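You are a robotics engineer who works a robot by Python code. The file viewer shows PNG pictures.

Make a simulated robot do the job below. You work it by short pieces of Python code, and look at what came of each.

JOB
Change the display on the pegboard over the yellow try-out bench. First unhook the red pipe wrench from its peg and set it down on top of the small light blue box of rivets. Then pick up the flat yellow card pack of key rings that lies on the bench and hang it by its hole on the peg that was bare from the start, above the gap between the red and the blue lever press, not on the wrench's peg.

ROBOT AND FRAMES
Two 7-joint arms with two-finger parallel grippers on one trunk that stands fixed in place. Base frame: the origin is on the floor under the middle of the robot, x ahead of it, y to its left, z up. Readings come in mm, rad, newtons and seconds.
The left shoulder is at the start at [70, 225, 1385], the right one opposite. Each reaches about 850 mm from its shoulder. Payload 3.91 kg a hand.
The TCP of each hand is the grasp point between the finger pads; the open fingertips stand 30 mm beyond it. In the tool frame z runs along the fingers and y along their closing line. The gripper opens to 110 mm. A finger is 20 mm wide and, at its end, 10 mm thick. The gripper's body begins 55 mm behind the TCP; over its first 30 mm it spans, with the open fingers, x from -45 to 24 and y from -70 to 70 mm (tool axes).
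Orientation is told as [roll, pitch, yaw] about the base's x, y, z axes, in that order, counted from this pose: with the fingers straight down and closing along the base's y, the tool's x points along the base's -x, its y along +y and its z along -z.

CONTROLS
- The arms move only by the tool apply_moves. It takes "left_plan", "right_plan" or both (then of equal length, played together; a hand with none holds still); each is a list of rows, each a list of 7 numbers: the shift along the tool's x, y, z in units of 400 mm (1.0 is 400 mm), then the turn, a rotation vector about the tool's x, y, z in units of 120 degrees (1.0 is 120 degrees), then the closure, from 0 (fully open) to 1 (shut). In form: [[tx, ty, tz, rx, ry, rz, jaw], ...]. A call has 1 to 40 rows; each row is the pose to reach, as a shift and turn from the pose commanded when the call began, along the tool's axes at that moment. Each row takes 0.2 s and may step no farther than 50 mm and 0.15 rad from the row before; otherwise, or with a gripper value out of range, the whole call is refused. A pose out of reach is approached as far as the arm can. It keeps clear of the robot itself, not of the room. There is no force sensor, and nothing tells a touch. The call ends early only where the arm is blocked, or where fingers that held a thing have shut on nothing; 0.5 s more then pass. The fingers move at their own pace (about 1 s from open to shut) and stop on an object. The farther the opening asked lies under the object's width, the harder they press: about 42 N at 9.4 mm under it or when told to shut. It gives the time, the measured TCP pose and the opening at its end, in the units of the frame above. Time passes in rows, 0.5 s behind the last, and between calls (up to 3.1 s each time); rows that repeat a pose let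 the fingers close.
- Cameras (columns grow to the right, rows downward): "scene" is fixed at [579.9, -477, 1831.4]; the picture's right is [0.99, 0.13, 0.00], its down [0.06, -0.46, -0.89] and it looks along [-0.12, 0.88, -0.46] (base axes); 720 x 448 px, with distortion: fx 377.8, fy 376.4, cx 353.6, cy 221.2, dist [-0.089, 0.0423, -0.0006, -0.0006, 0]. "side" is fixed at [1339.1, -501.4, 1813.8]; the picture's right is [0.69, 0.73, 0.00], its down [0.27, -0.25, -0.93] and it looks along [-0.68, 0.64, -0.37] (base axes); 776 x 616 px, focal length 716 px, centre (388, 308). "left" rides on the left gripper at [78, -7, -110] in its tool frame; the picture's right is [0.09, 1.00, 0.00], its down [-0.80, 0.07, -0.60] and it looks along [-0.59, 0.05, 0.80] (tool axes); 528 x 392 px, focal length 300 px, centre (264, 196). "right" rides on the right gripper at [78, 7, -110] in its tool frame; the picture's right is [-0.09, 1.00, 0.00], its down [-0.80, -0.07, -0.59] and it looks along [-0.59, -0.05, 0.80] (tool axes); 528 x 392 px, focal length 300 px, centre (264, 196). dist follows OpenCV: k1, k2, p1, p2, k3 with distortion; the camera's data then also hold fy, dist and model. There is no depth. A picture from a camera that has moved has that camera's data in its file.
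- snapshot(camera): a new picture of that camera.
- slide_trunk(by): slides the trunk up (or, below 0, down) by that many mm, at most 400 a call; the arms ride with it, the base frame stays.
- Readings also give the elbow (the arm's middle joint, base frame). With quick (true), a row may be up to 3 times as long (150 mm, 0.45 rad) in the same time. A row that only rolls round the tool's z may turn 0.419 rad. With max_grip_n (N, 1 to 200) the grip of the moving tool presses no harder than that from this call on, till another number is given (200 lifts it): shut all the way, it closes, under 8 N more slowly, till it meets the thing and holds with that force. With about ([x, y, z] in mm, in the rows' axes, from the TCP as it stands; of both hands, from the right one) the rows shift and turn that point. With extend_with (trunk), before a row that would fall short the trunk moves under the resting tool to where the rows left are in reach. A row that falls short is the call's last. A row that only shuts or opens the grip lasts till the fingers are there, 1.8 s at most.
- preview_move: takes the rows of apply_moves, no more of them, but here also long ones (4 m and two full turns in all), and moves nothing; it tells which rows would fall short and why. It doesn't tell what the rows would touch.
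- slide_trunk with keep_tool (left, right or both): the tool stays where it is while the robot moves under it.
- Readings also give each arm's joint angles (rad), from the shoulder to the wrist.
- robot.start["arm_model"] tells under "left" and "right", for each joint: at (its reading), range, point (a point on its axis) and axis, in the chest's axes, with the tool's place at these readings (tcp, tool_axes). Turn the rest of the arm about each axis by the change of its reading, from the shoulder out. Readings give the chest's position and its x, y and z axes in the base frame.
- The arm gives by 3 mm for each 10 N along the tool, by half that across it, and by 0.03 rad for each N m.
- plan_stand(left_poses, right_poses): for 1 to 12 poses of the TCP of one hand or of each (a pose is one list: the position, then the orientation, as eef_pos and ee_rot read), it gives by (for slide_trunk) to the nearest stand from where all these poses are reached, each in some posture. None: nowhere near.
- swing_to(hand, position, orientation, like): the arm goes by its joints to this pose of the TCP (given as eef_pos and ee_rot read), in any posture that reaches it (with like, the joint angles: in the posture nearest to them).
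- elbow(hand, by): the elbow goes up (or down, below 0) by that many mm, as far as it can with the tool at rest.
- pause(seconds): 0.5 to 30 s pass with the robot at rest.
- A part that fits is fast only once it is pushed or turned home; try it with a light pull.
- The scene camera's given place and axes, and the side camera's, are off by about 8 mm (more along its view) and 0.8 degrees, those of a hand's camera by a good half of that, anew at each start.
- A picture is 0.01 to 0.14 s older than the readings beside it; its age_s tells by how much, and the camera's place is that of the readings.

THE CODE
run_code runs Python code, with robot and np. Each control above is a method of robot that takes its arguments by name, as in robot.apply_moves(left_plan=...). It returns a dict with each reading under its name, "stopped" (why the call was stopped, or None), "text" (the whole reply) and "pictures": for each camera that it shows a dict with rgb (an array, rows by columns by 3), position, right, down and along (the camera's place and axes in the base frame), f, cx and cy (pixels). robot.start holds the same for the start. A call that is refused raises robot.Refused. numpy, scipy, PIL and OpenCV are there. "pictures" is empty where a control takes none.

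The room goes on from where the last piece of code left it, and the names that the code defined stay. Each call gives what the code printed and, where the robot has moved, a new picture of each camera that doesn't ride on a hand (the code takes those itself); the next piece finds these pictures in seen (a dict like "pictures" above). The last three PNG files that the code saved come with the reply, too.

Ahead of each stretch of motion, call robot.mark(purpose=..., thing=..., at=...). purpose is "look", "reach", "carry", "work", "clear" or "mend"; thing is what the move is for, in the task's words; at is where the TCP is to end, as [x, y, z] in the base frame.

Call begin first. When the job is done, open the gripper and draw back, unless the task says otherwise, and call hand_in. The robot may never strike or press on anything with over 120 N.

Request:
begin()

```text
The code runs in /workdir/runs/start0.
time_s: 0.0
left_eef_pos: [407.4, 429.5, 1615.9]
left_ee_rot: [-0.001, 0.001, 0.001]
left_gripper_width: 110.0
left_joint angles: [2.836, -0.098, 2.374, 1.07, -0.712, 2.009, 1.747]
left_elbow: [174.2, 207.9, 1668.3]
right_eef_pos: [306.9, 27.8, 1617.1]
right_ee_rot: [0.002, 0.001, 0.001]
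right_gripper_width: 110.2
right_joint angles: [2.88, 0.155, -2.07, 1.253, 0.778, 2.009, -1.361]
right_elbow: [157.8, -253.0, 1671.3]
trunk travel left (down, up): [-880.0, 60.0]
chest position: [3.8, 1.5, 1385.2]
chest axes: [[1.0, -0.0002, -0.003], [0.0002, 1.0, -0.0011], [0.003, 0.0011, 1.0]]
at 0 s; pictures: scene, side
```

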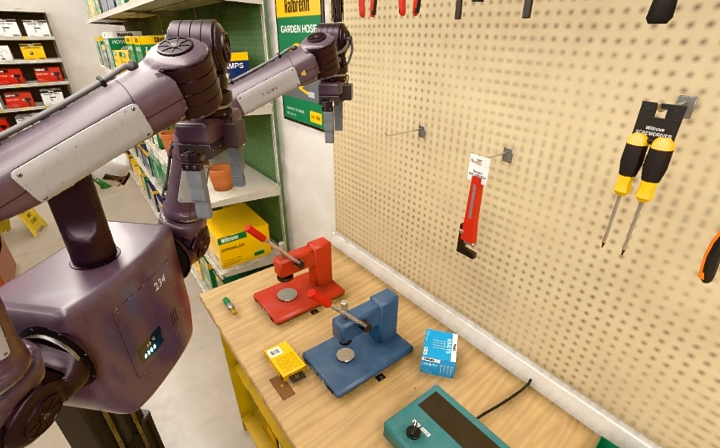

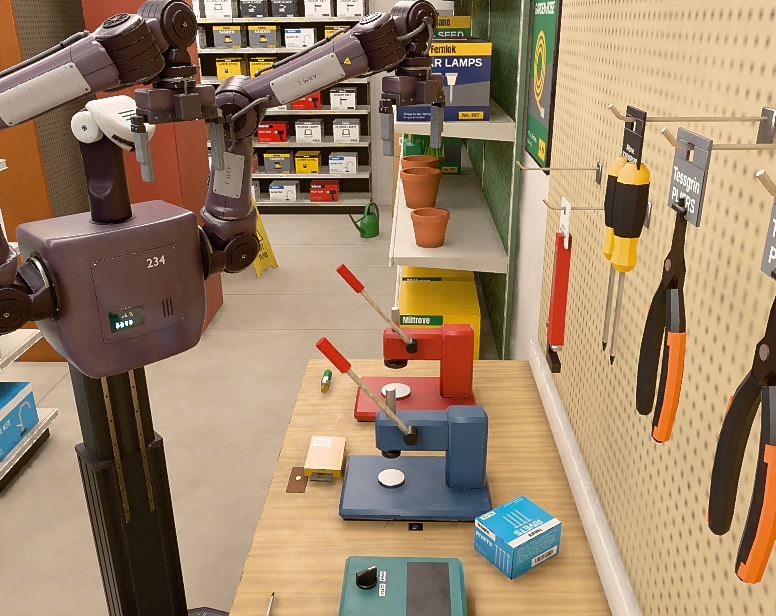

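```python
import numpy as np, cv2
from PIL import Image
print(robot.start.keys())
print(robot.start['arm_model'])
P={}
for c in ['scene','side','left','right']:
    r=robot.snapshot(camera=c)
    P[c]=r['pictures'][c]
    print(c,{k:v for k,v in P[c].items() if k!='rgb'})
print(r['text'])
def crop(p,box,s,name):
    im=Image.fromarray(p['rgb']).crop(box); im=im.resize((int(im.width*s),int(im.height*s)),Image.BICUBIC); im.save(name); return im
Image.fromarray(np.hstack([P['left']['rgb'],P['right']['rgb']])).save('hands.png')
crop(P['scene'],(200,100,560,448),3.5,'scene.png')
crop(P['side'],(260,130,660,600),3,'side.png')
```

```text
dict_keys(['stopped', 'text', 'time_s', 'left_eef_pos', 'left_ee_rot', 'left_gripper_width', 'left_joint angles', 'left_elbow', 'right_eef_pos', 'right_ee_rot', 'right_gripper_width', 'right_joint angles', 'right_elbow', 'trunk travel left (down, up)', 'chest position', 'chest axes', 'pictures', 'arm_model'])
{'left': {'at': [2.83616, -0.09774, 2.374, 1.07024, -0.71262, 2.00835, 1.7476], 'range': [[-1.15192, 2.96706], [-0.40143, 2.56563], [-2.56563, 2.56563], [0.03491, 2.51327], [-1.46608, 1.46608], [-2.00713, 2.00713], [-3.00197, 3.00197]], 'point': [[65.8, 153.5, 0.6], [65.8, 223.5, 0.6], [92.5, 214.7, 86.1], [168.9, 207.8, 282.6], [384.7, 358.8, 393.4], [396.5, 425.6, 425.3], [396.7, 425.7, 370.3]], 'axis': [[0.0, -1.0, -0.0011], [-0.9546, -0.0003, 0.2979], [-0.2965, 0.0985, -0.95], [-0.642, 0.7159, 0.2746], [0.0793, 0.4182, -0.9049], [-0.9843, 0.1762, -0.0048], [-0.0051, -0.0012, 1.0]], 'slides': [False, False, False, False, False, False, False], 'tcp': [397.4, 425.8, 235.3], 'tool_axes': [[-1.0, 0.0002, -0.0051], [0.0002, 1.0, 0.0012], [0.0051, 0.0012, -1.0]]}, 'right': {'at': [2.88049, 0.15499, -2.07031, 1.25384, 0.77894, 2.00852, -1.36118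], 'range': [[-1.15192, 2.96706], [-0.40143, 2.56563], [-2.56563, 2.56563], [0.03491, 2.51327], [-1.46608, 1.46608], [-2.00713, 2.00713], [-3.00197, 3.00197]], 'point': [[65.8, -156.5, 0.2], [65.8, -226.5, 0.2], [88.5, -240.5, 86.1], [151.4, -255.7, 286.9], [310.3, -43.0, 392.4], [296.0, 23.3, 424.4], [296.2, 23.5, 369.4]], 'axis': [[0.0, -1.0, -0.0011], [0.9669, 0.0003, -0.2552], [0.2521, -0.1554, 0.9551], [-0.8299, 0.473, 0.296], [0.0845, -0.4179, 0.9045], [-0.978, -0.2083, -0.0049], [0.0043, 0.0037, -1.0]], 'slides': [False, False, False, False, False, False, False], 'tcp': [296.8, 24.0, 234.4], 'tool_axes': [[-1.0, -0.0003, -0.0043], [-0.0003, 1.0, 0.0037], [0.0043, 0.0037, -1.0]]}}
scene {'position': array([ 579.9, -477. , 1831.4]), 'right': array([0.9913, 0.1317, 0.    ]), 'down': array([ 0.0609, -0.4588, -0.8865]), 'along': array([-0.1167,  0.8787, -0.4628]), 'f': 377.8, 'cx': 353.6, 'cy': 221.2, 'fy': 376.4, 'dist': array([-0.089 ,  0.0423, -0.0006, -0.0006,  0.    ]), 'model': 'radial', 'age_s': 0.05}
side {'position': array([1339.1, -501.4, 1813.8]), 'right': array([0.6851, 0.7284, 0.    ]), 'down': array([ 0.2673, -0.2514, -0.9303]), 'along': array([-0.6776,  0.6373, -0.3669]), 'f': 716.2, 'cx': 388.0, 'cy': 308.0, 'age_s': 0.032}
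left {'position': array([ 328.9,  422.6, 1726.1]), 'right': array([-0.0869,  0.9963, -0.0013]), 'down': array([0.8018, 0.0707, 0.5935]), 'along': array([ 0.5914,  0.0506, -0.8049]), 'f': 300.2, 'cx': 264.0, 'cy': 196.0, 'age_s': 0.028}
right {'position': array([ 228.1,   35.2, 1726.3]), 'right': array([0.0884, 0.9961, 0.0024]), 'down': array([ 0.8014, -0.0725,  0.5936]), 'along': array([ 0.5915, -0.0505, -0.8047]), 'f': 300.2, 'cx': 264.0, 'cy': 196.0, 'age_s': 0.056}
taken
at 0 s; pictures: hands.png, scene.png, side.png
```

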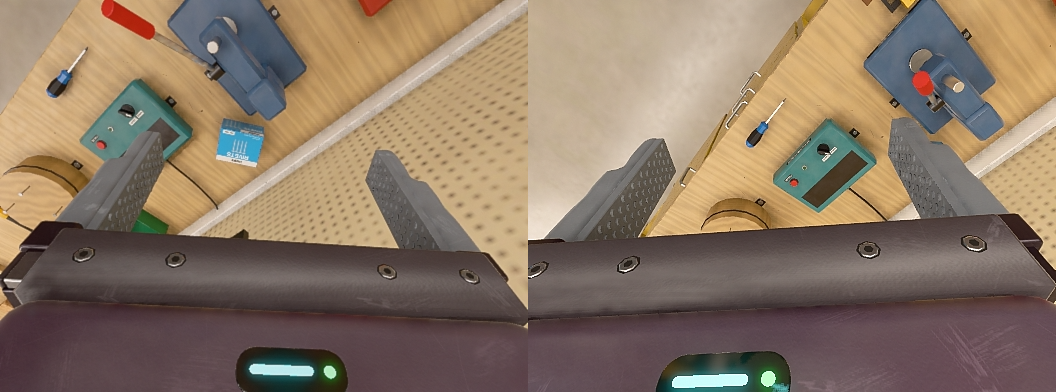

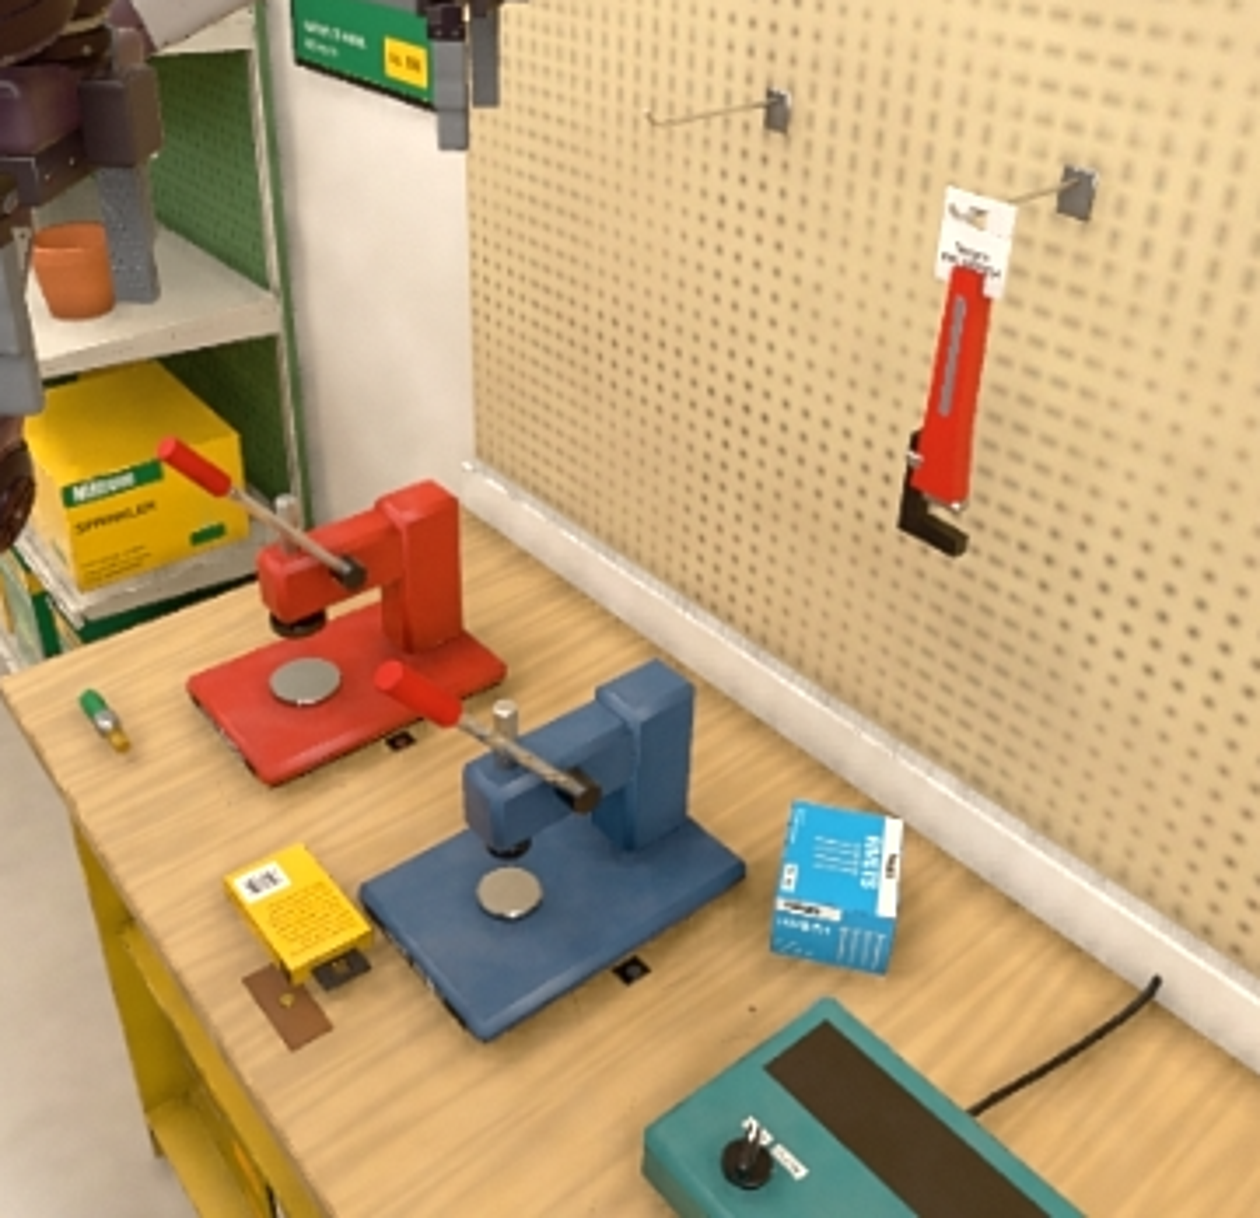

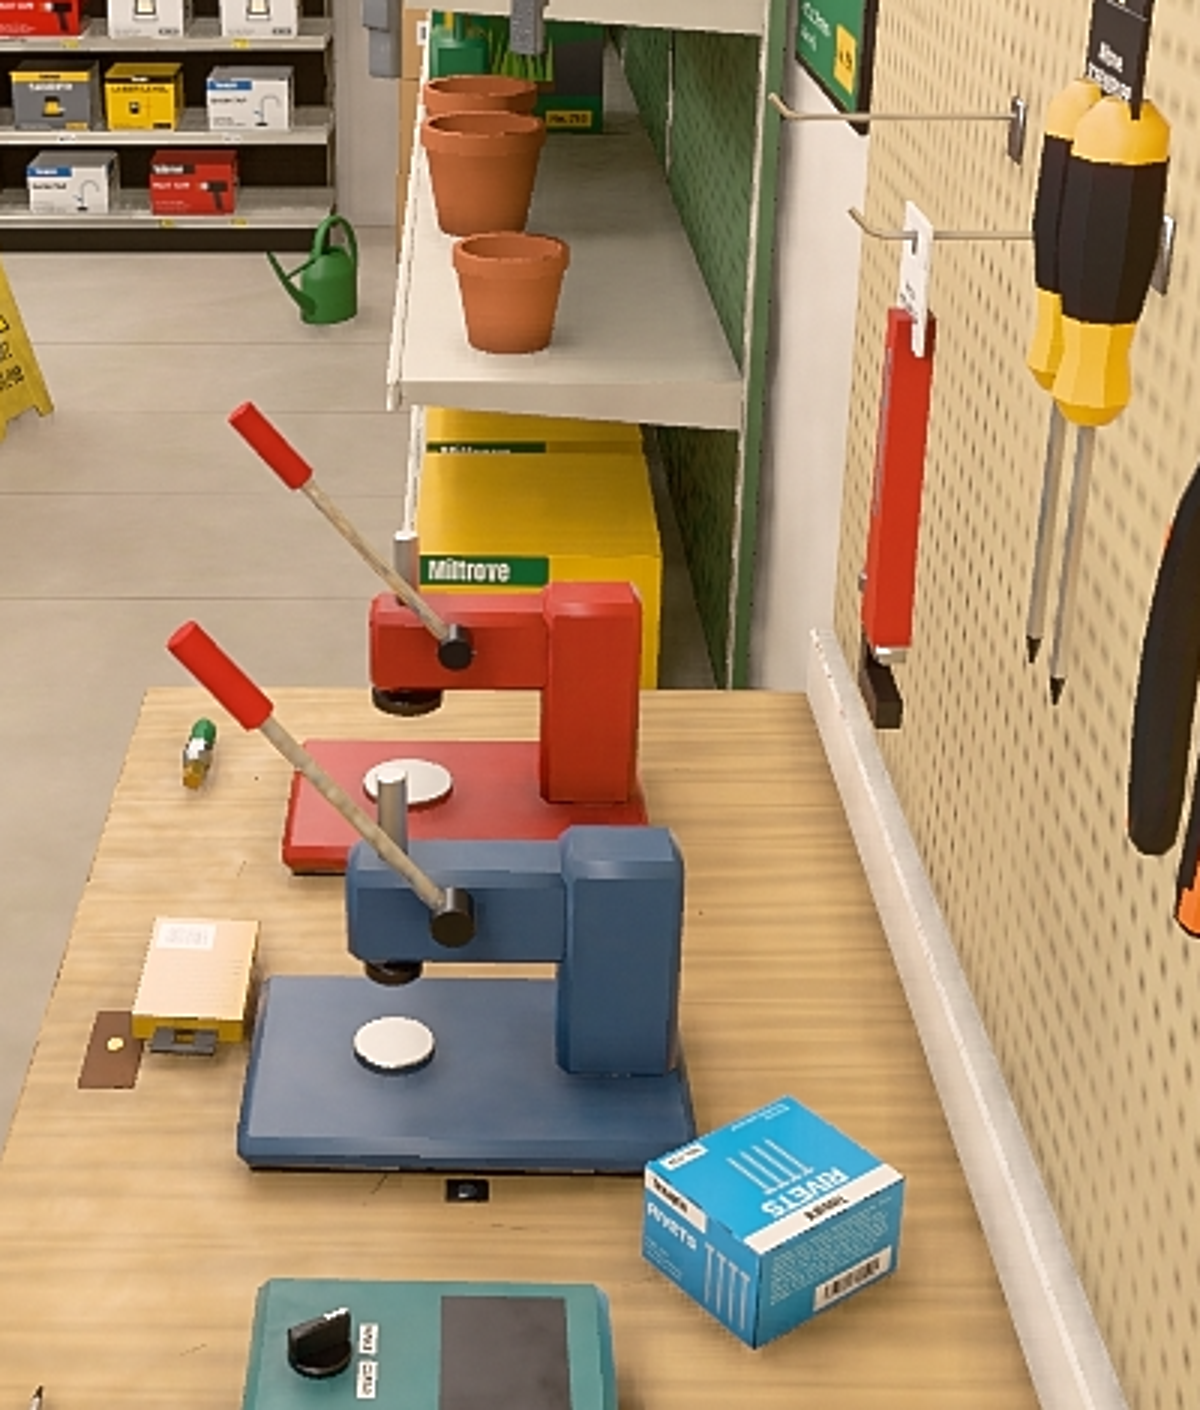

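```python
from PIL import ImageDraw
def zoom(p,box,s,grid=10):
    im=Image.fromarray(p['rgb']).crop(box); im=im.resize((int(im.width*s),int(im.height*s)),Image.BICUBIC)
    d=ImageDraw.Draw(im)
    for x in range((box[0]//grid+1)*grid,box[2],grid):
        X=(x+0.5-box[0])*s; d.line([(X,0),(X,8)],fill=(0,0,255)); d.text((X-8,9),str(x),fill=(0,0,255))
        for y in range((box[1]//grid+1)*grid,box[3],grid):
            Y=(y+0.5-box[1])*s; d.ellipse([X-1,Y-1,X+1,Y+1],fill=(0,0,255))
    for y in range((box[1]//grid+1)*grid,box[3],grid):
        Y=(y+0.5-box[1])*s; d.line([(0,Y),(8,Y)],fill=(0,0,255)); d.text((9,Y-5),str(y),fill=(0,0,255))
    return im
def cat(ims,name):
    W=sum(i.width for i in ims); H=max(i.height for i in ims)
    o=Image.new('RGB',(W,H)); x=0
    for i in ims: o.paste(i,(x,0)); x+=i.width
    o.save(name)
def avg(c,n=8):
    ps=[robot.snapshot(camera=c)['pictures'][c] for _ in range(n)]
    p=dict(ps[-1]); p['rgb']=np.clip(np.mean([q['rgb'].astype(float) for q in ps],0)+.5,0,255).astype(np.uint8)
    print(c,'noise',np.std(ps[0]['rgb'].astype(float)-ps[-1]['rgb']))
    return p
for c in P: P[c]=avg(c,4)
P0=dict(P)
cat([zoom(P['scene'],(255,330,325,410),10),zoom(P['side'],(280,420,360,500),10)],'a.png')
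cat([zoom(P['scene'],(440,135,525,270),7),zoom(P['side'],(510,150,610,385),5)],'b.png')
cat([zoom(P['scene'],(405,315,475,390),10),zoom(P['side'],(465,485,575,590),7)],'c.png')
```

```text
scene noise 1.199009859400584
side noise 1.0906777055693286
left noise 1.086115746765159
right noise 1.2848383822519296
at 0 s; pictures: a.png, b.png, c.png
```

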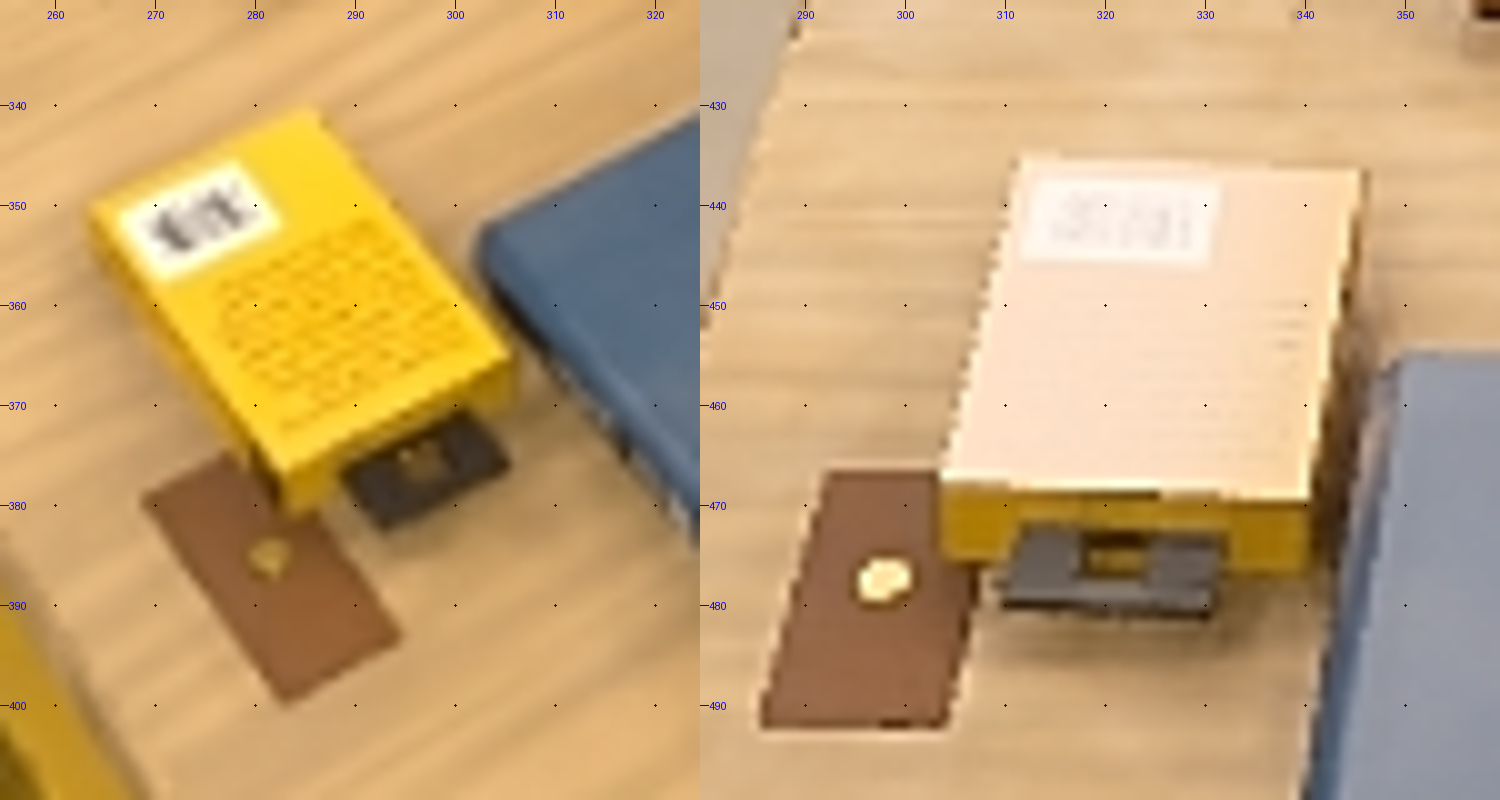

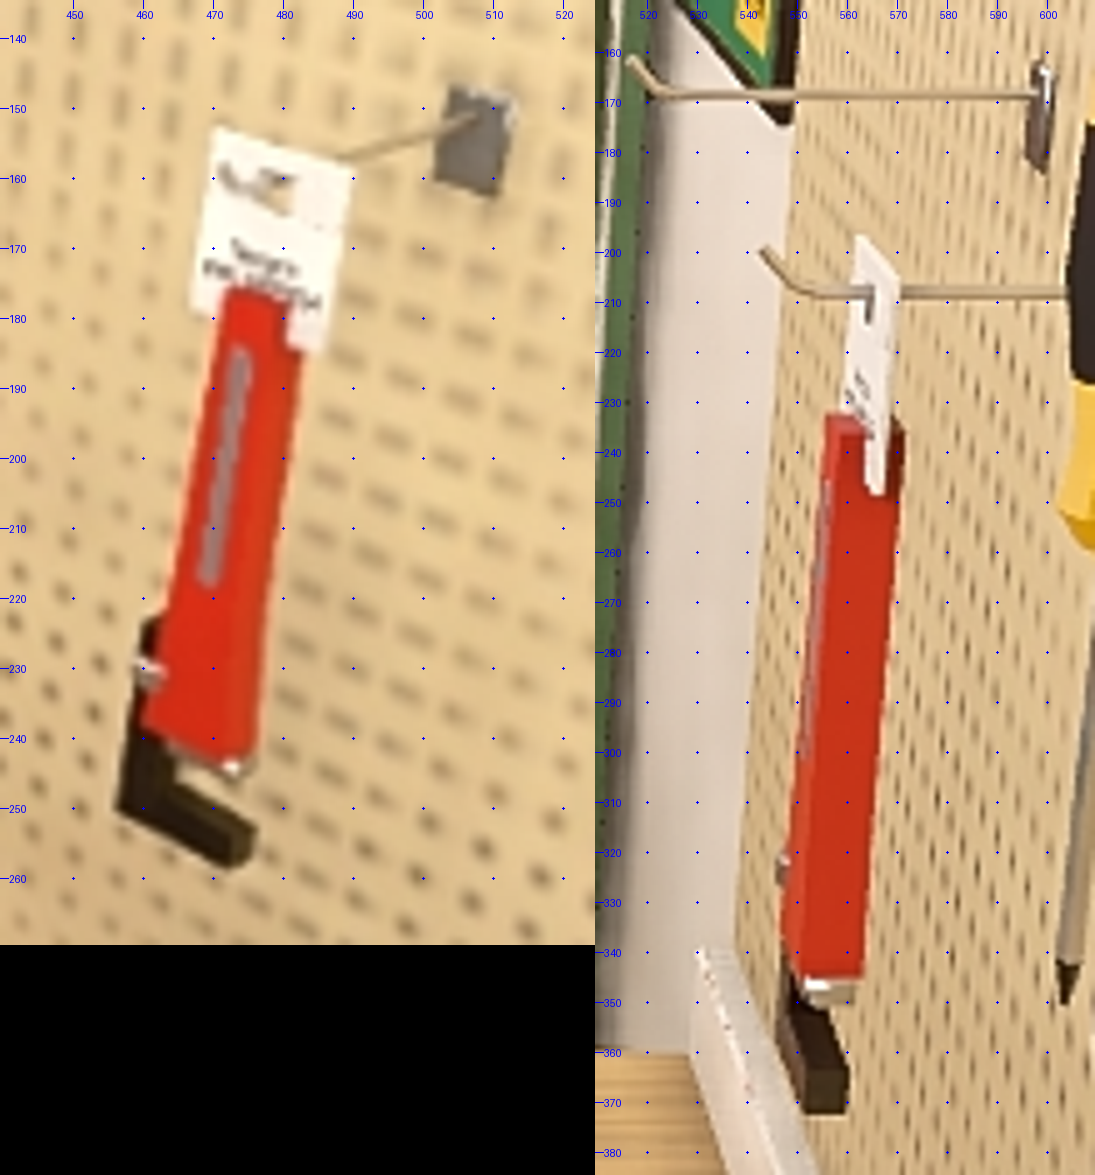

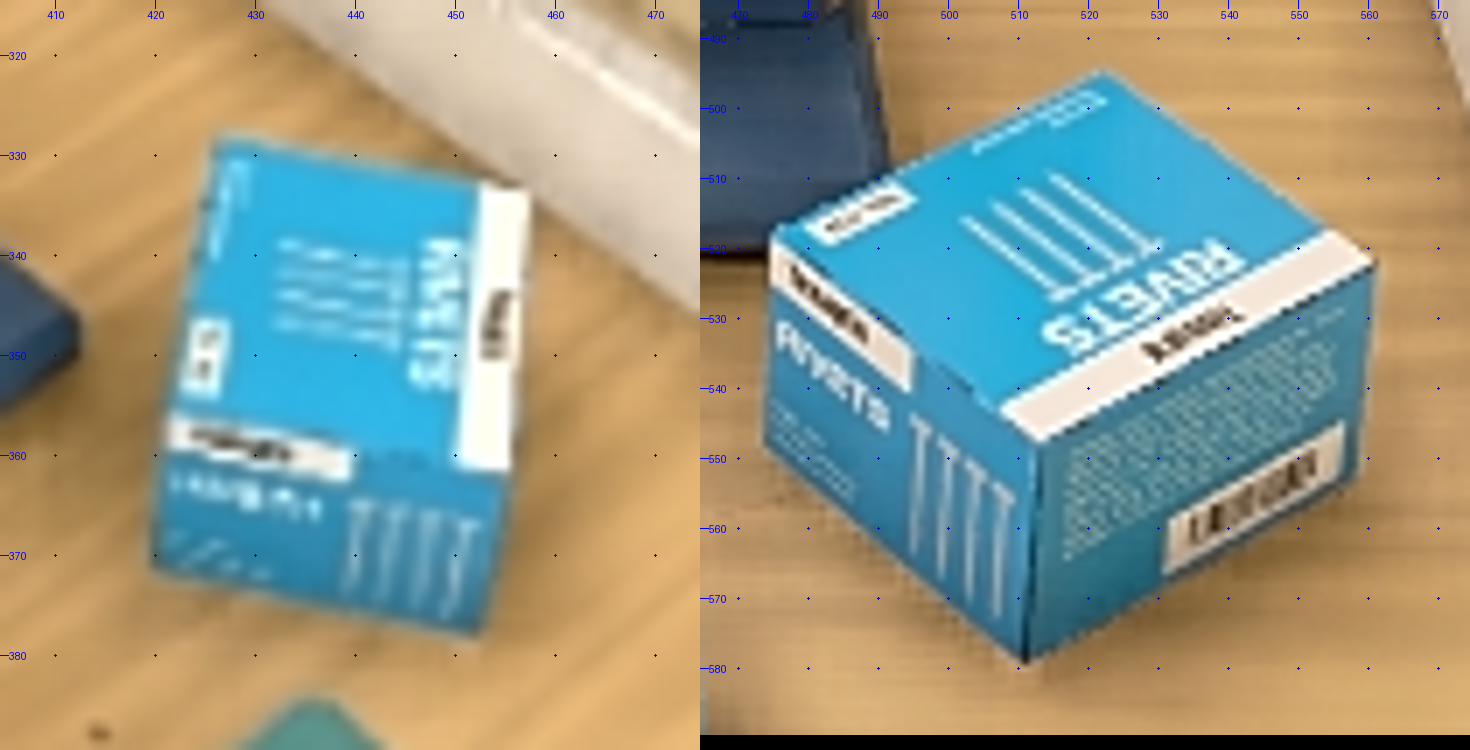

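```python
cat([zoom(P['left'],(90,0,320,180),5,20)],'a.png')
cat([zoom(P['right'],(210,0,490,220),5,20)],'b.png')
cat([zoom(P['scene'],(310,90,435,160),8),zoom(P['side'],(370,85,460,165),7)],'c.png')
```

```text
at 0 s; pictures: a.png, b.png, c.png
```

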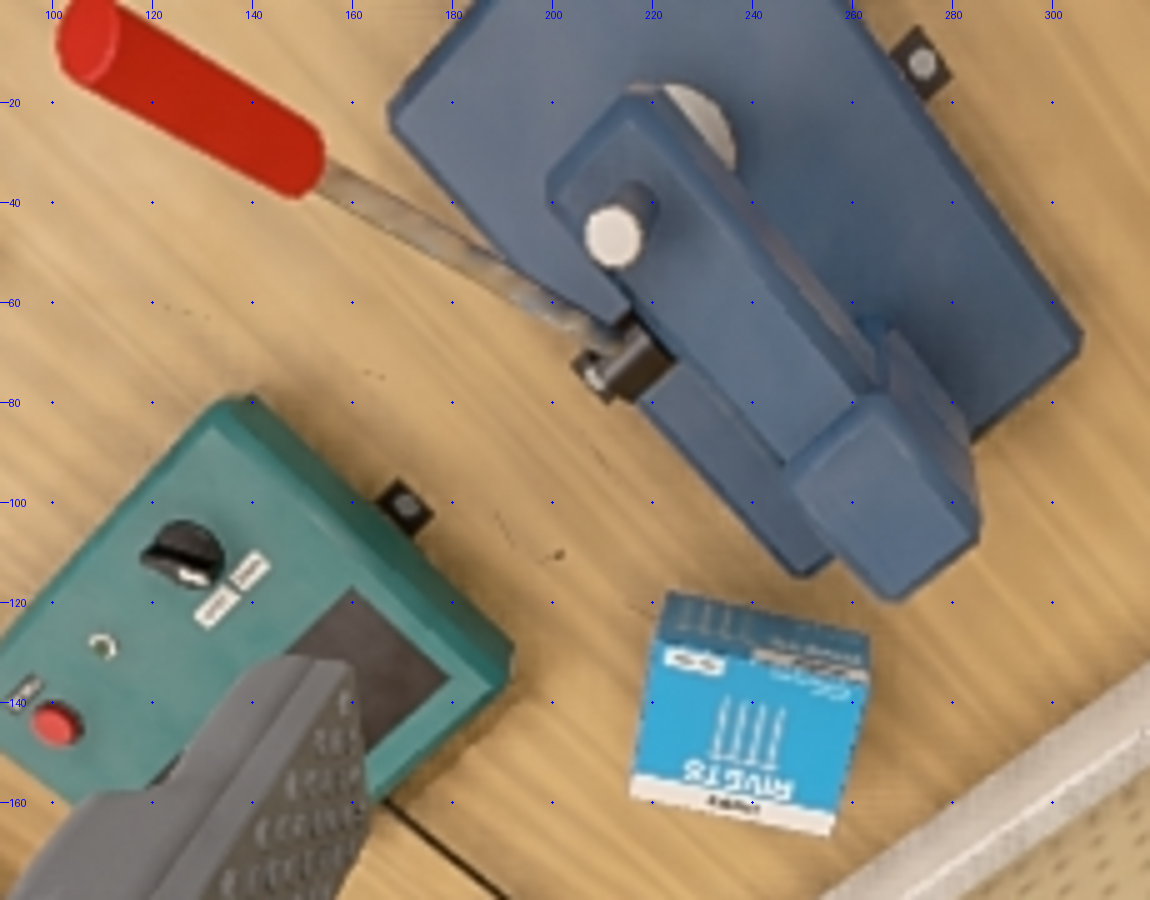

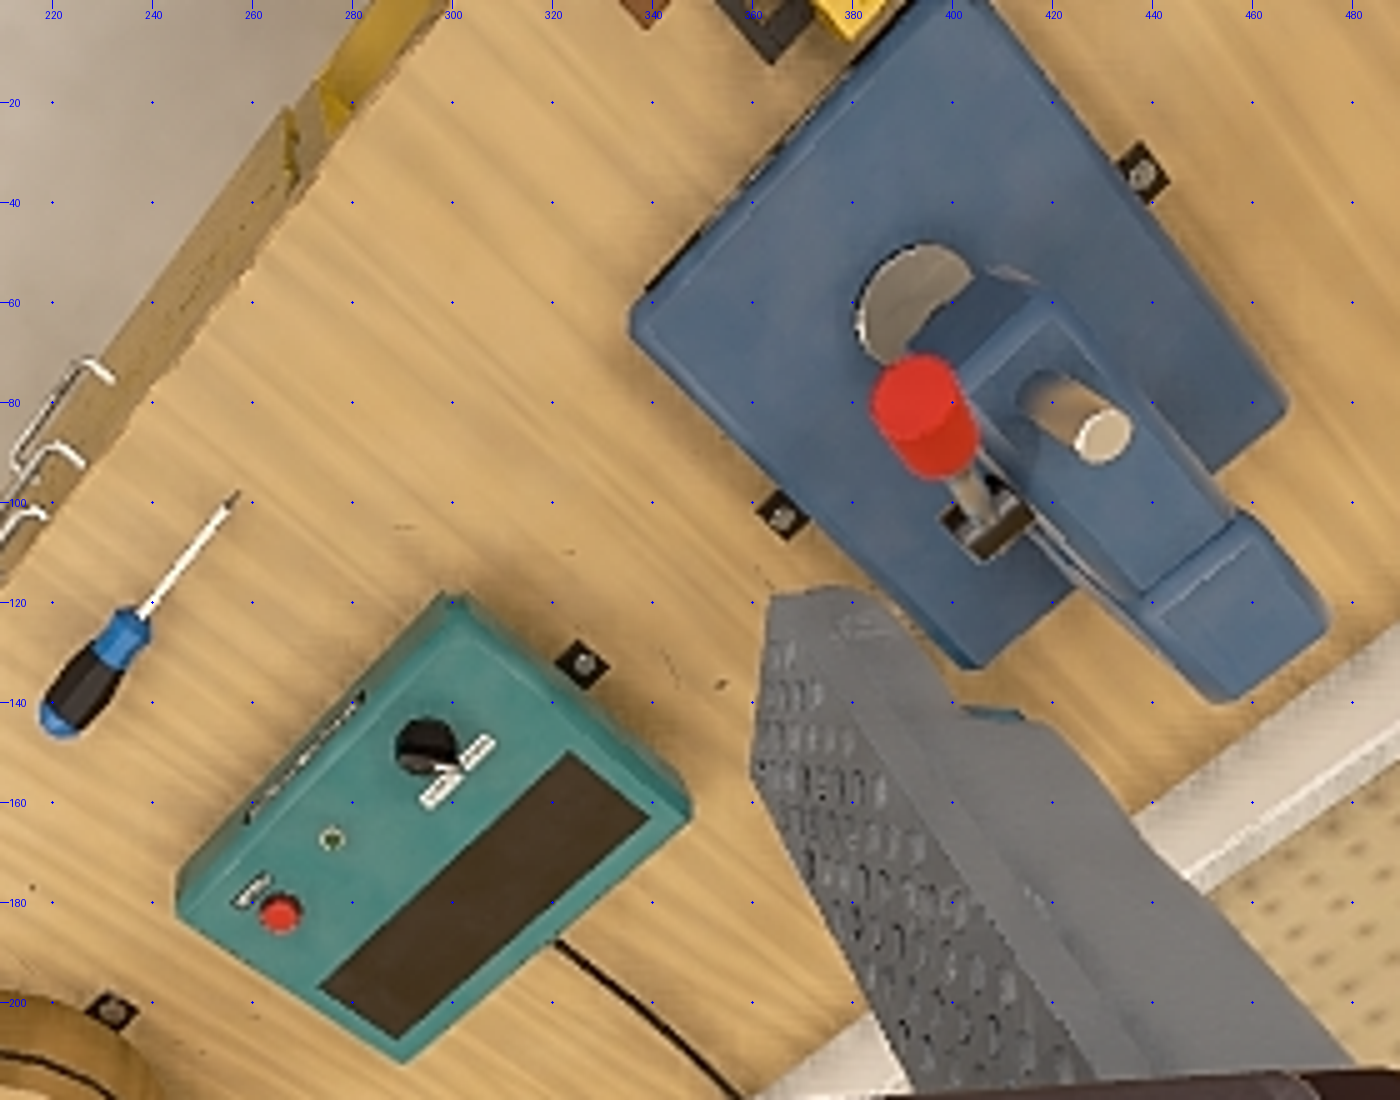

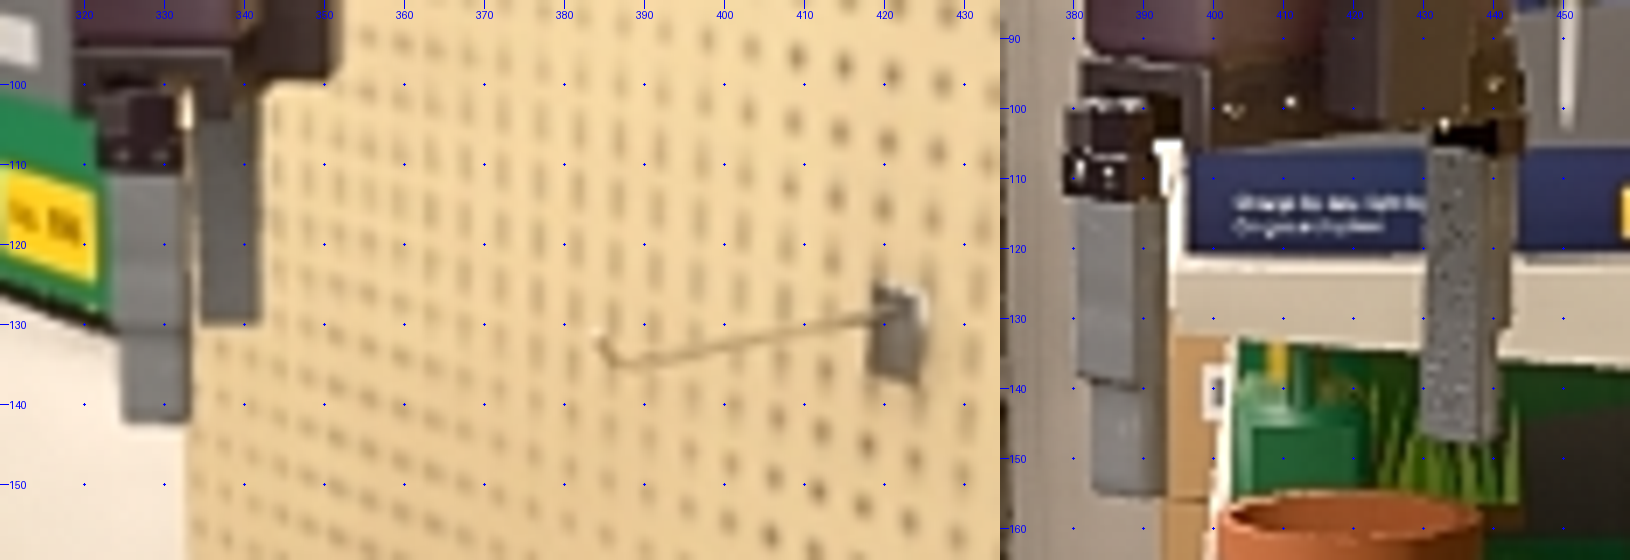

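```python
cat([zoom(P['scene'],(175,140,260,230),8),zoom(P['side'],(125,110,240,195),7)],'a.png')
cat([zoom(P['scene'],(290,275,530,448),5.5,20)],'b.png')
cat([zoom(P['side'],(305,325,505,616),4.5,20)],'c.png')
```

```text
at 0 s; pictures: a.png, b.png, c.png
```

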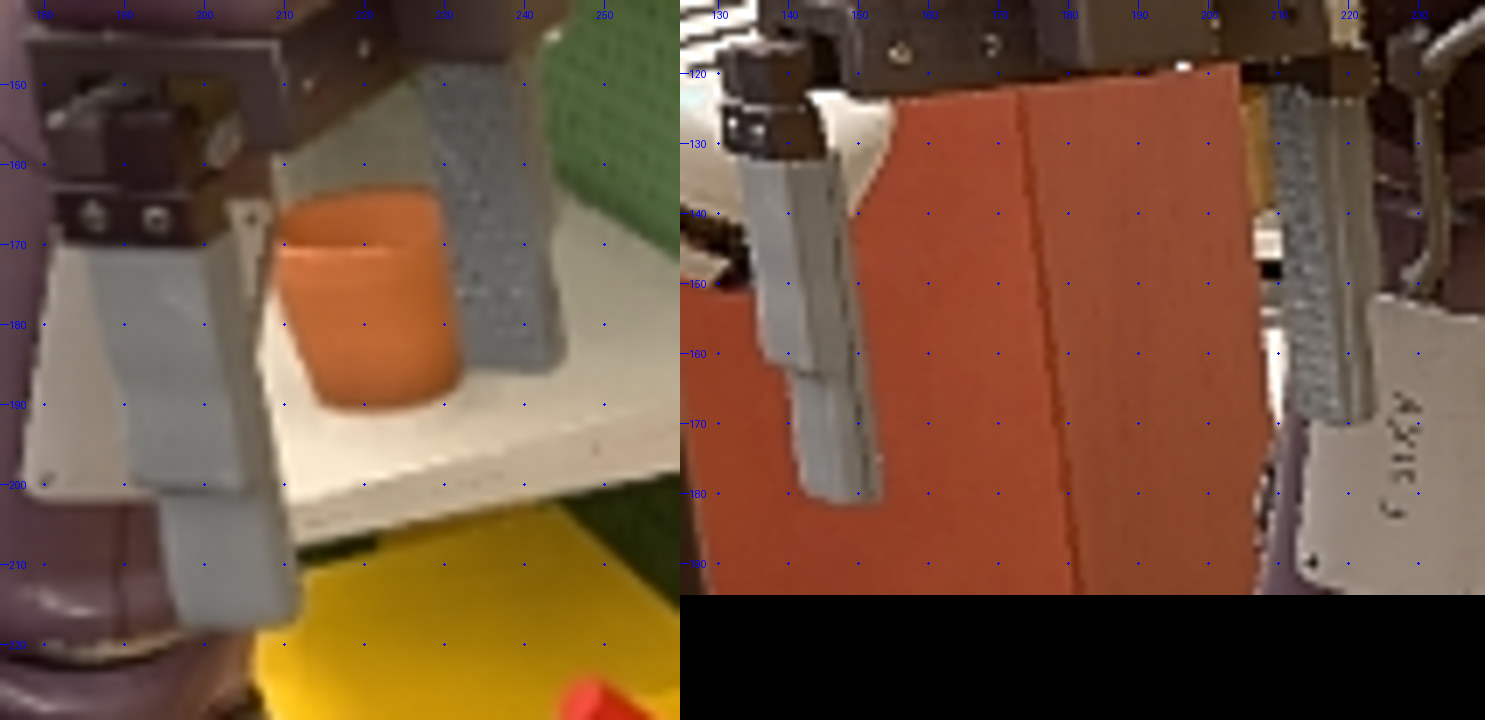

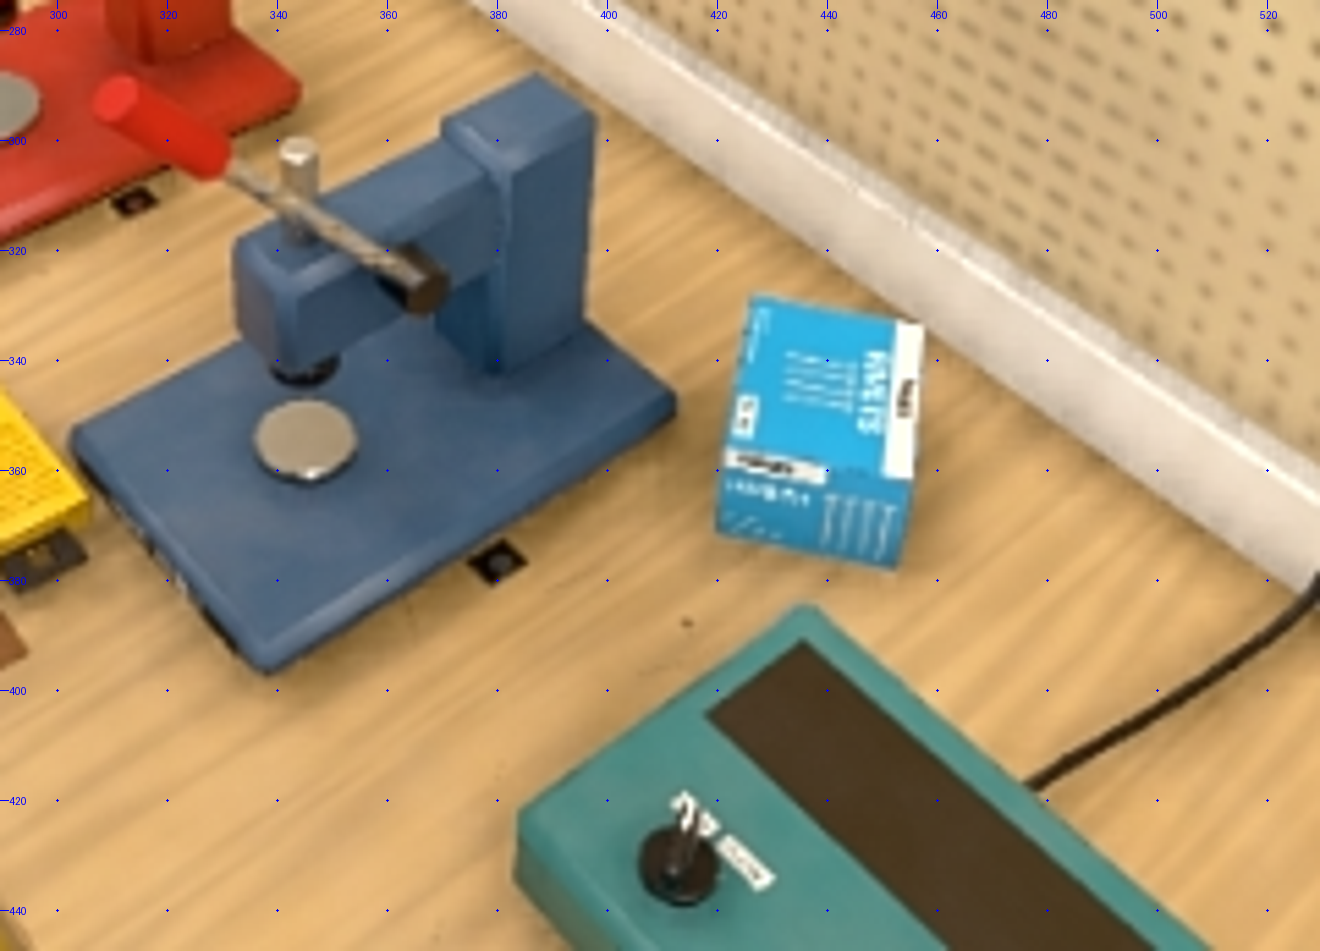

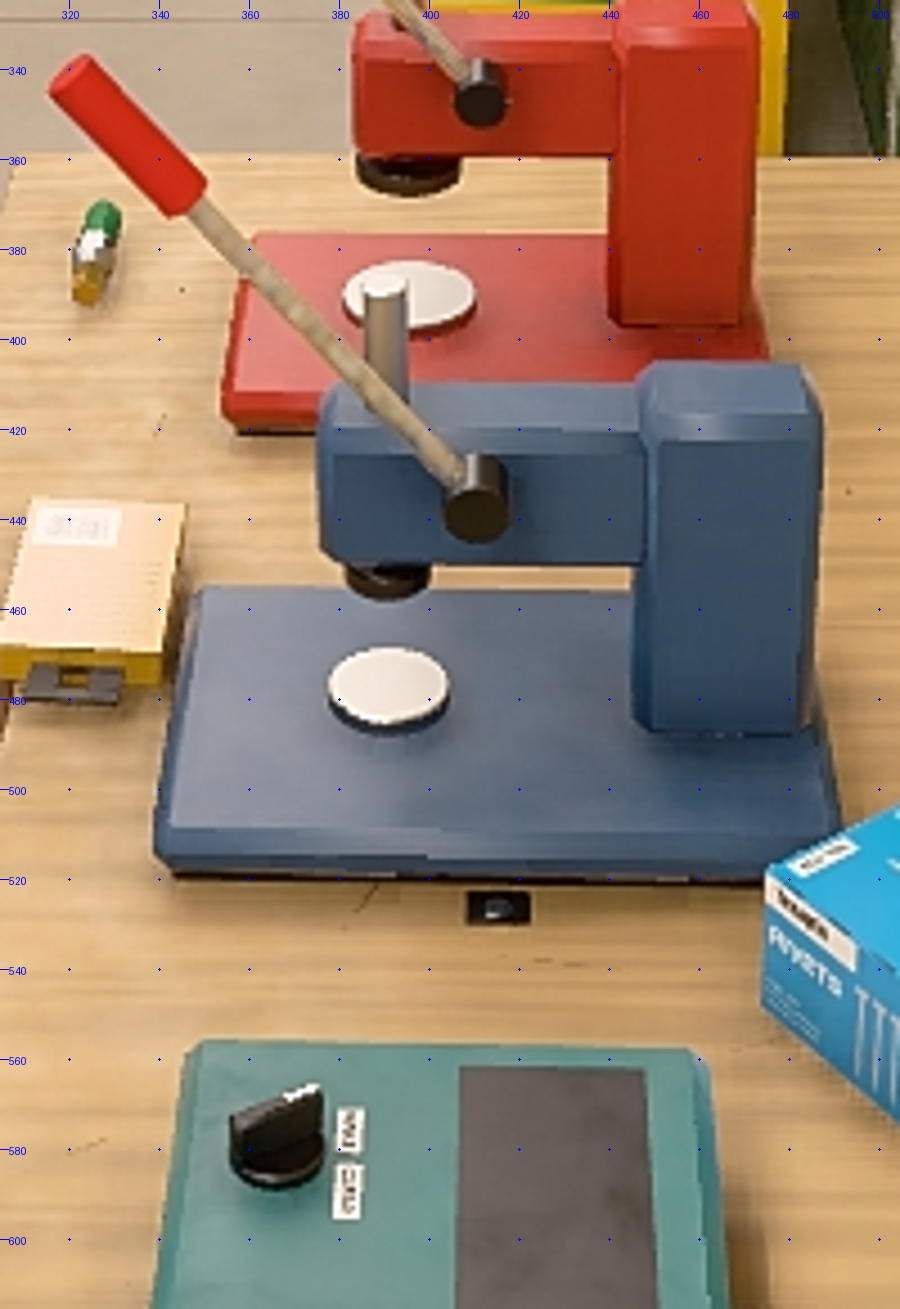

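```python
from scipy.spatial.transform import Rotation as Rot, Slerp
from scipy.optimize import least_squares
np.set_printoptions(precision=1,suppress=True,linewidth=160)
R0=np.diag([-1.,1,-1])
def Rof(rpy): return Rot.from_euler('xyz',rpy).as_matrix()@R0
def rpyof(R): return Rot.from_matrix(R@R0.T).as_euler('xyz')
CAL={c:np.zeros(6) for c in ['scene','side','left','right']}
def campose(p,c,cal=None):
    k=(cal or CAL)[c]
    M=np.array([p['right'],p['down'],p['along']]).T
    U,_,Vt=np.linalg.svd(M); M=U@Vt
    return np.array(p['position'])+M@k[:3], M@Rot.from_rotvec(k[3:]).as_matrix()
def proj(p,c,X,cal=None):
    o,M=campose(p,c,cal); q=(np.atleast_2d(X)-o)@M
    x=q[:,0]/q[:,2]; y=q[:,1]/q[:,2]
    if 'dist' in p:
        k1,k2,p1,p2,k3=p['dist']; r2=x*x+y*y; f=1+k1*r2+k2*r2**2+k3*r2**3
        x,y=x*f+2*p1*x*y+p2*(r2+2*x*x), y*f+p1*(r2+2*y*y)+2*p2*x*y
    u=np.stack([p['f']*x+p['cx']-.5,p.get('fy',p['f'])*y+p['cy']-.5],1)
    return u[0] if np.ndim(X)==1 else u
def ray(p,c,uv,cal=None):
    o,M=campose(p,c,cal)
    K=np.array([[p['f'],0,p['cx']-.5],[0,p.get('fy',p['f']),p['cy']-.5],[0,0,1]])
    xy=cv2.undistortPoints(np.array([[uv]],float),K,np.array(p.get('dist',np.zeros(5)),float))[0,0]
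    d=M@np.array([xy[0],xy[1],1]); return o,d/np.linalg.norm(d)
def tri(rs):
    A=sum(np.eye(3)-np.outer(d,d) for o,d in rs); b=sum((np.eye(3)-np.outer(d,d))@o for o,d in rs)
    return np.linalg.solve(A,b)
V={'sc':(P0['scene'],'scene'),'si':(P0['side'],'side'),'l0':(P0['left'],'left'),'r0':(P0['right'],'right')}
OBS={
'bA':dict(sc=(426.2,328),si=(522,494.5),l0=(262.8,136)),
'bB':dict(sc=(457.5,333.6),si=(561.2,521.7),l0=(255.2,166.6)),
'bC':dict(sc=(455.5,361.6),si=(512.7,547.7),l0=(215.2,158.4)),
'bD':dict(sc=(421.5,355.7),si=(474.6,517.2),l0=(219.6,127.5)),
'bDb':dict(sc=(419.4,371.5),si=(473.5,548),l0=(222.8,117.7)),
'bCb':dict(sc=(452.5,378.3),si=(511,579.5)),
'ram':dict(sc=(344,302),si=(390.2,388.5),l0=(212.2,46.7),r0=(430.2,86.7)),
'blev':dict(sc=(310.5,292.2),si=(320.3,341),r0=(392.4,78.6)),
'p1':dict(sc=(417.5,404.5),si=(406.7,561.6),l0=(160,117),r0=(323.6,149.5)),
'p2':dict(sc=(435.5,390.7),si=(447.8,562.2),l0=(179.2,135),r0=(339.6,163)),
'bolt':dict(sc=(380.3,376.7),si=(415.2,526),r0=(366.3,102.8)),
'speck':dict(sc=(414.4,387.7),l0=(201.3,110.4),r0=(353.7,136.4)),
'K1':dict(sc=(263,349.8),si=(311.2,435.2)),
'K2':dict(sc=(285.3,340),si=(345.8,436.5)),
'K3':dict(sc=(305.8,364.8),si=(340.4,469.3),r0=(379.8,8)),
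'K4':dict(sc=(283,376.5),si=(303.5,467.7)),
'T1':dict(sc=(305.7,375.5),si=(331,480.2),r0=(364,12.4)),
'T2':dict(sc=(293,382.2),si=(309.3,479.2)),
'br1':dict(sc=(294.7,393),si=(304.2,492.2),r0=(339,5.5)),
'br2':dict(sc=(283,400.2),si=(285.3,492.2)),
'br3':dict(sc=(268.4,379.3),si=(292.2,476.5)),
'ptip':dict(sc=(384.5,132),si=(516.5,161)),
'pbase':dict(sc=(421.5,128.3),si=(598,168.7)),
'pbend':dict(sc=(387,135.3),si=(522.5,168.5)),
'wtip':dict(sc=(471,158.5),si=(543,199.5)),
'cTL':dict(sc=(470,152.5),si=(561.8,196)),
'cTR':dict(sc=(490,158),si=(570.3,205.5)),
'cBR':dict(sc=(485.7,185),si=(567,248.5)),
}
S=robot.start
def tp(h,v,r=S): return np.array(r[h+'_eef_pos'])+Rof(r[h+'_ee_rot'])@np.array(v,float)
KN=[(tp('left',[0,-64,30]),dict(sc=(329,142.3),si=(386.5,155.5))),(tp('left',[0,55,30]),dict(sc=(338.3,130.2),si=(433.5,147.3))),
(tp('right',[0,-64,30]),dict(sc=(203,218),si=(145.3,181))),(tp('right',[0,55,30]),dict(sc=(237.7,186),si=(215.7,169.7)))]
cams=['scene','side','left','right']
def BA(verbose=True):
    global CAL,X
    names=list(OBS)
    X0=[tri([ray(*V[v],uv) for v,uv in OBS[n].items()]) for n in names]
    def un(z): return {c:z[6*i:6*i+6]*np.array([1,1,1,1e-3,1e-3,1e-3]) for i,c in enumerate(cams)}, z[24:].reshape(-1,3)
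    def res(z):
        cal,Xs=un(z); r=[]
        for c in cams:
            s=1 if c in('scene','side') else .55
            r+=list(cal[c]/(s*np.array([6,6,9,.01,.01,.01])))
        for v in V:
            idx=[i for i,n in enumerate(names) if v in OBS[n]]
            if idx: r+=list(((proj(*V[v],Xs[idx],cal)-np.array([OBS[names[i]][v] for i in idx]))/.5).ravel())
        for x,o in KN:
            for v,uv in o.items(): r+=list((proj(*V[v],x,cal)-uv)/.8)
        return np.array(r)
    z=least_squares(res,np.r_[np.concatenate([CAL[c]*np.array([1,1,1,1e3,1e3,1e3]) for c in cams]),np.ravel(X0)],loss='soft_l1',f_scale=2).x
    CAL,Xs=un(z); X=dict(zip(names,Xs))
    if verbose:
        for c in cams: print(c,CAL[c][:3],np.degrees(CAL[c][3:]).round(2).tolist())
        for n in names: print(n,X[n],{v:(proj(*V[v],X[n])-uv).round(1).tolist() for v,uv in OBS[n].items()})
        for x,o in KN: print({v:(proj(*V[v],x)-uv).round(1).tolist() for v,uv in o.items()})
BA()
```

```text
scene [3.9 2.8 7.9] [0.13, -0.58, -0.0]
side [ 0.1 -0.9  3.4] [-0.62, -0.33, 0.35]
left [ 0.4  0.4 -2.1] [0.05, 0.01, 0.05]
right [3.9 5.3 3.1] [-0.24, -0.11, 0.16]
bA [683.6 451.9 969.4] {'sc': [0.0, 0.2], 'si': [-0.1, -0.0], 'l0': [0.2, 0.2]}
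bB [781.2 437.8 970.5] {'sc': [0.2, 0.1], 'si': [-0.1, -0.0], 'l0': [0.1, 0.0]}
bC [763.7 320.8 970.8] {'sc': [-0.1, 0.3], 'si': [0.2, -0.2], 'l0': [-0.1, 0.0]}
bD [667.2 333.5 971.5] {'sc': [0.1, -0.3], 'si': [-0.1, 0.2], 'l0': [-0.1, -0.1]}
bDb [667.3 334.5 901.7] {'sc': [0.2, -0.1], 'si': [-0.0, 0.0], 'l0': [-0.1, -0.2]}
bCb [764.5 320.9 901.5] {'sc': [0.0, -0.1], 'si': [-0.0, 0.1]}
ram [ 438.7  340.9 1142.9] {'sc': [-0.1, -0.3], 'si': [0.1, 0.0], 'l0': [0.0, 0.1], 'r0': [-0.2, -0.1]}
blev [ 379.9  220.4 1263.4] {'sc': [-0.2, 0.2], 'si': [-0.4, 0.2], 'r0': [0.4, 0.3]}
p1 [655.5 173.8 960.9] {'sc': [-0.1, -0.1], 'si': [0.3, 0.0], 'l0': [-0.3, -0.2], 'r0': [-0.1, 0.0]}
p2 [704.  221.9 961.5] {'sc': [0.1, 0.0], 'si': [-0.1, -0.0], 'l0': [0.2, 0.1], 'r0': [-0.1, -0.0]}
bolt [551.3 298.4 903.6] {'sc': [0.0, -0.1], 'si': [-0.0, 0.0], 'r0': [-0.1, -0.1]}
speck [652.1 273.5 900.9] {'sc': [0.0, 0.0], 'l0': [-0.1, 0.1], 'r0': [0.1, -0.1]}
K1 [176.7 335.4 920.5] {'sc': [-0.0, 0.1], 'si': [0.1, -0.1]}
K2 [232.7 391.7 917.4] {'sc': [0.0, -0.3], 'si': [-0.1, 0.1]}
K3 [324.8 299.8 918.5] {'sc': [0.0, -0.2], 'si': [0.0, 0.1], 'r0': [-0.1, -0.0]}
K4 [271.4 242.3 923.5] {'sc': [0.0, -0.0], 'si': [-0.0, 0.0]}
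T1 [331.7 267.7 909.9] {'sc': [-0.1, -0.3], 'si': [-0.2, 0.2], 'r0': [0.1, 0.1]}
T2 [303.4 233.  915.5] {'sc': [-0.0, 0.1], 'si': [0.0, -0.0]}
br1 [313.4 210.8 899. ] {'sc': [0.0, -0.2], 'si': [-0.1, 0.1], 'r0': [0.1, 0.0]}
br2 [287.7 181.5 900.4] {'sc': [0.0, -0.1], 'si': [-0.1, 0.1]}
br3 [217.4 249.9 871.5] {'sc': [-0.2, 4.6], 'si': [0.5, -0.7]}
ptip [ 520.9  590.  1560.4] {'sc': [0.0, -0.6], 'si': [-0.1, 0.4]}
pbase [ 627.7  698.8 1546.4] {'sc': [-0.0, 0.2], 'si': [0.0, -0.1]}
pbend [ 527.7  601.  1546.5] {'sc': [-0.0, 0.0], 'si': [0.0, -0.0]}
wtip [ 732.   378.1 1559.8] {'sc': [0.0, -0.6], 'si': [-0.1, 0.3]}
cTL [ 735.5  421.5 1559.1] {'sc': [-0.0, 0.2], 'si': [0.0, -0.1]}
cTR [ 775.6  384.1 1558.5] {'sc': [-0.0, 0.6], 'si': [0.1, -0.3]}
cBR [ 775.8  385.2 1493. ] {'sc': [-0.0, 0.0], 'si': [0.0, -0.0]}
{'sc': [0.1, 0.4], 'si': [0.3, -0.1]}
{'sc': [-0.1, 0.1], 'si': [-0.2, -0.1]}
{'sc': [0.5, -0.0], 'si': [0.4, -0.2]}
{'sc': [-0.1, 0.1], 'si': [-0.2, -0.3]}
at 0 s; pictures: none, as the robot has not moved
```

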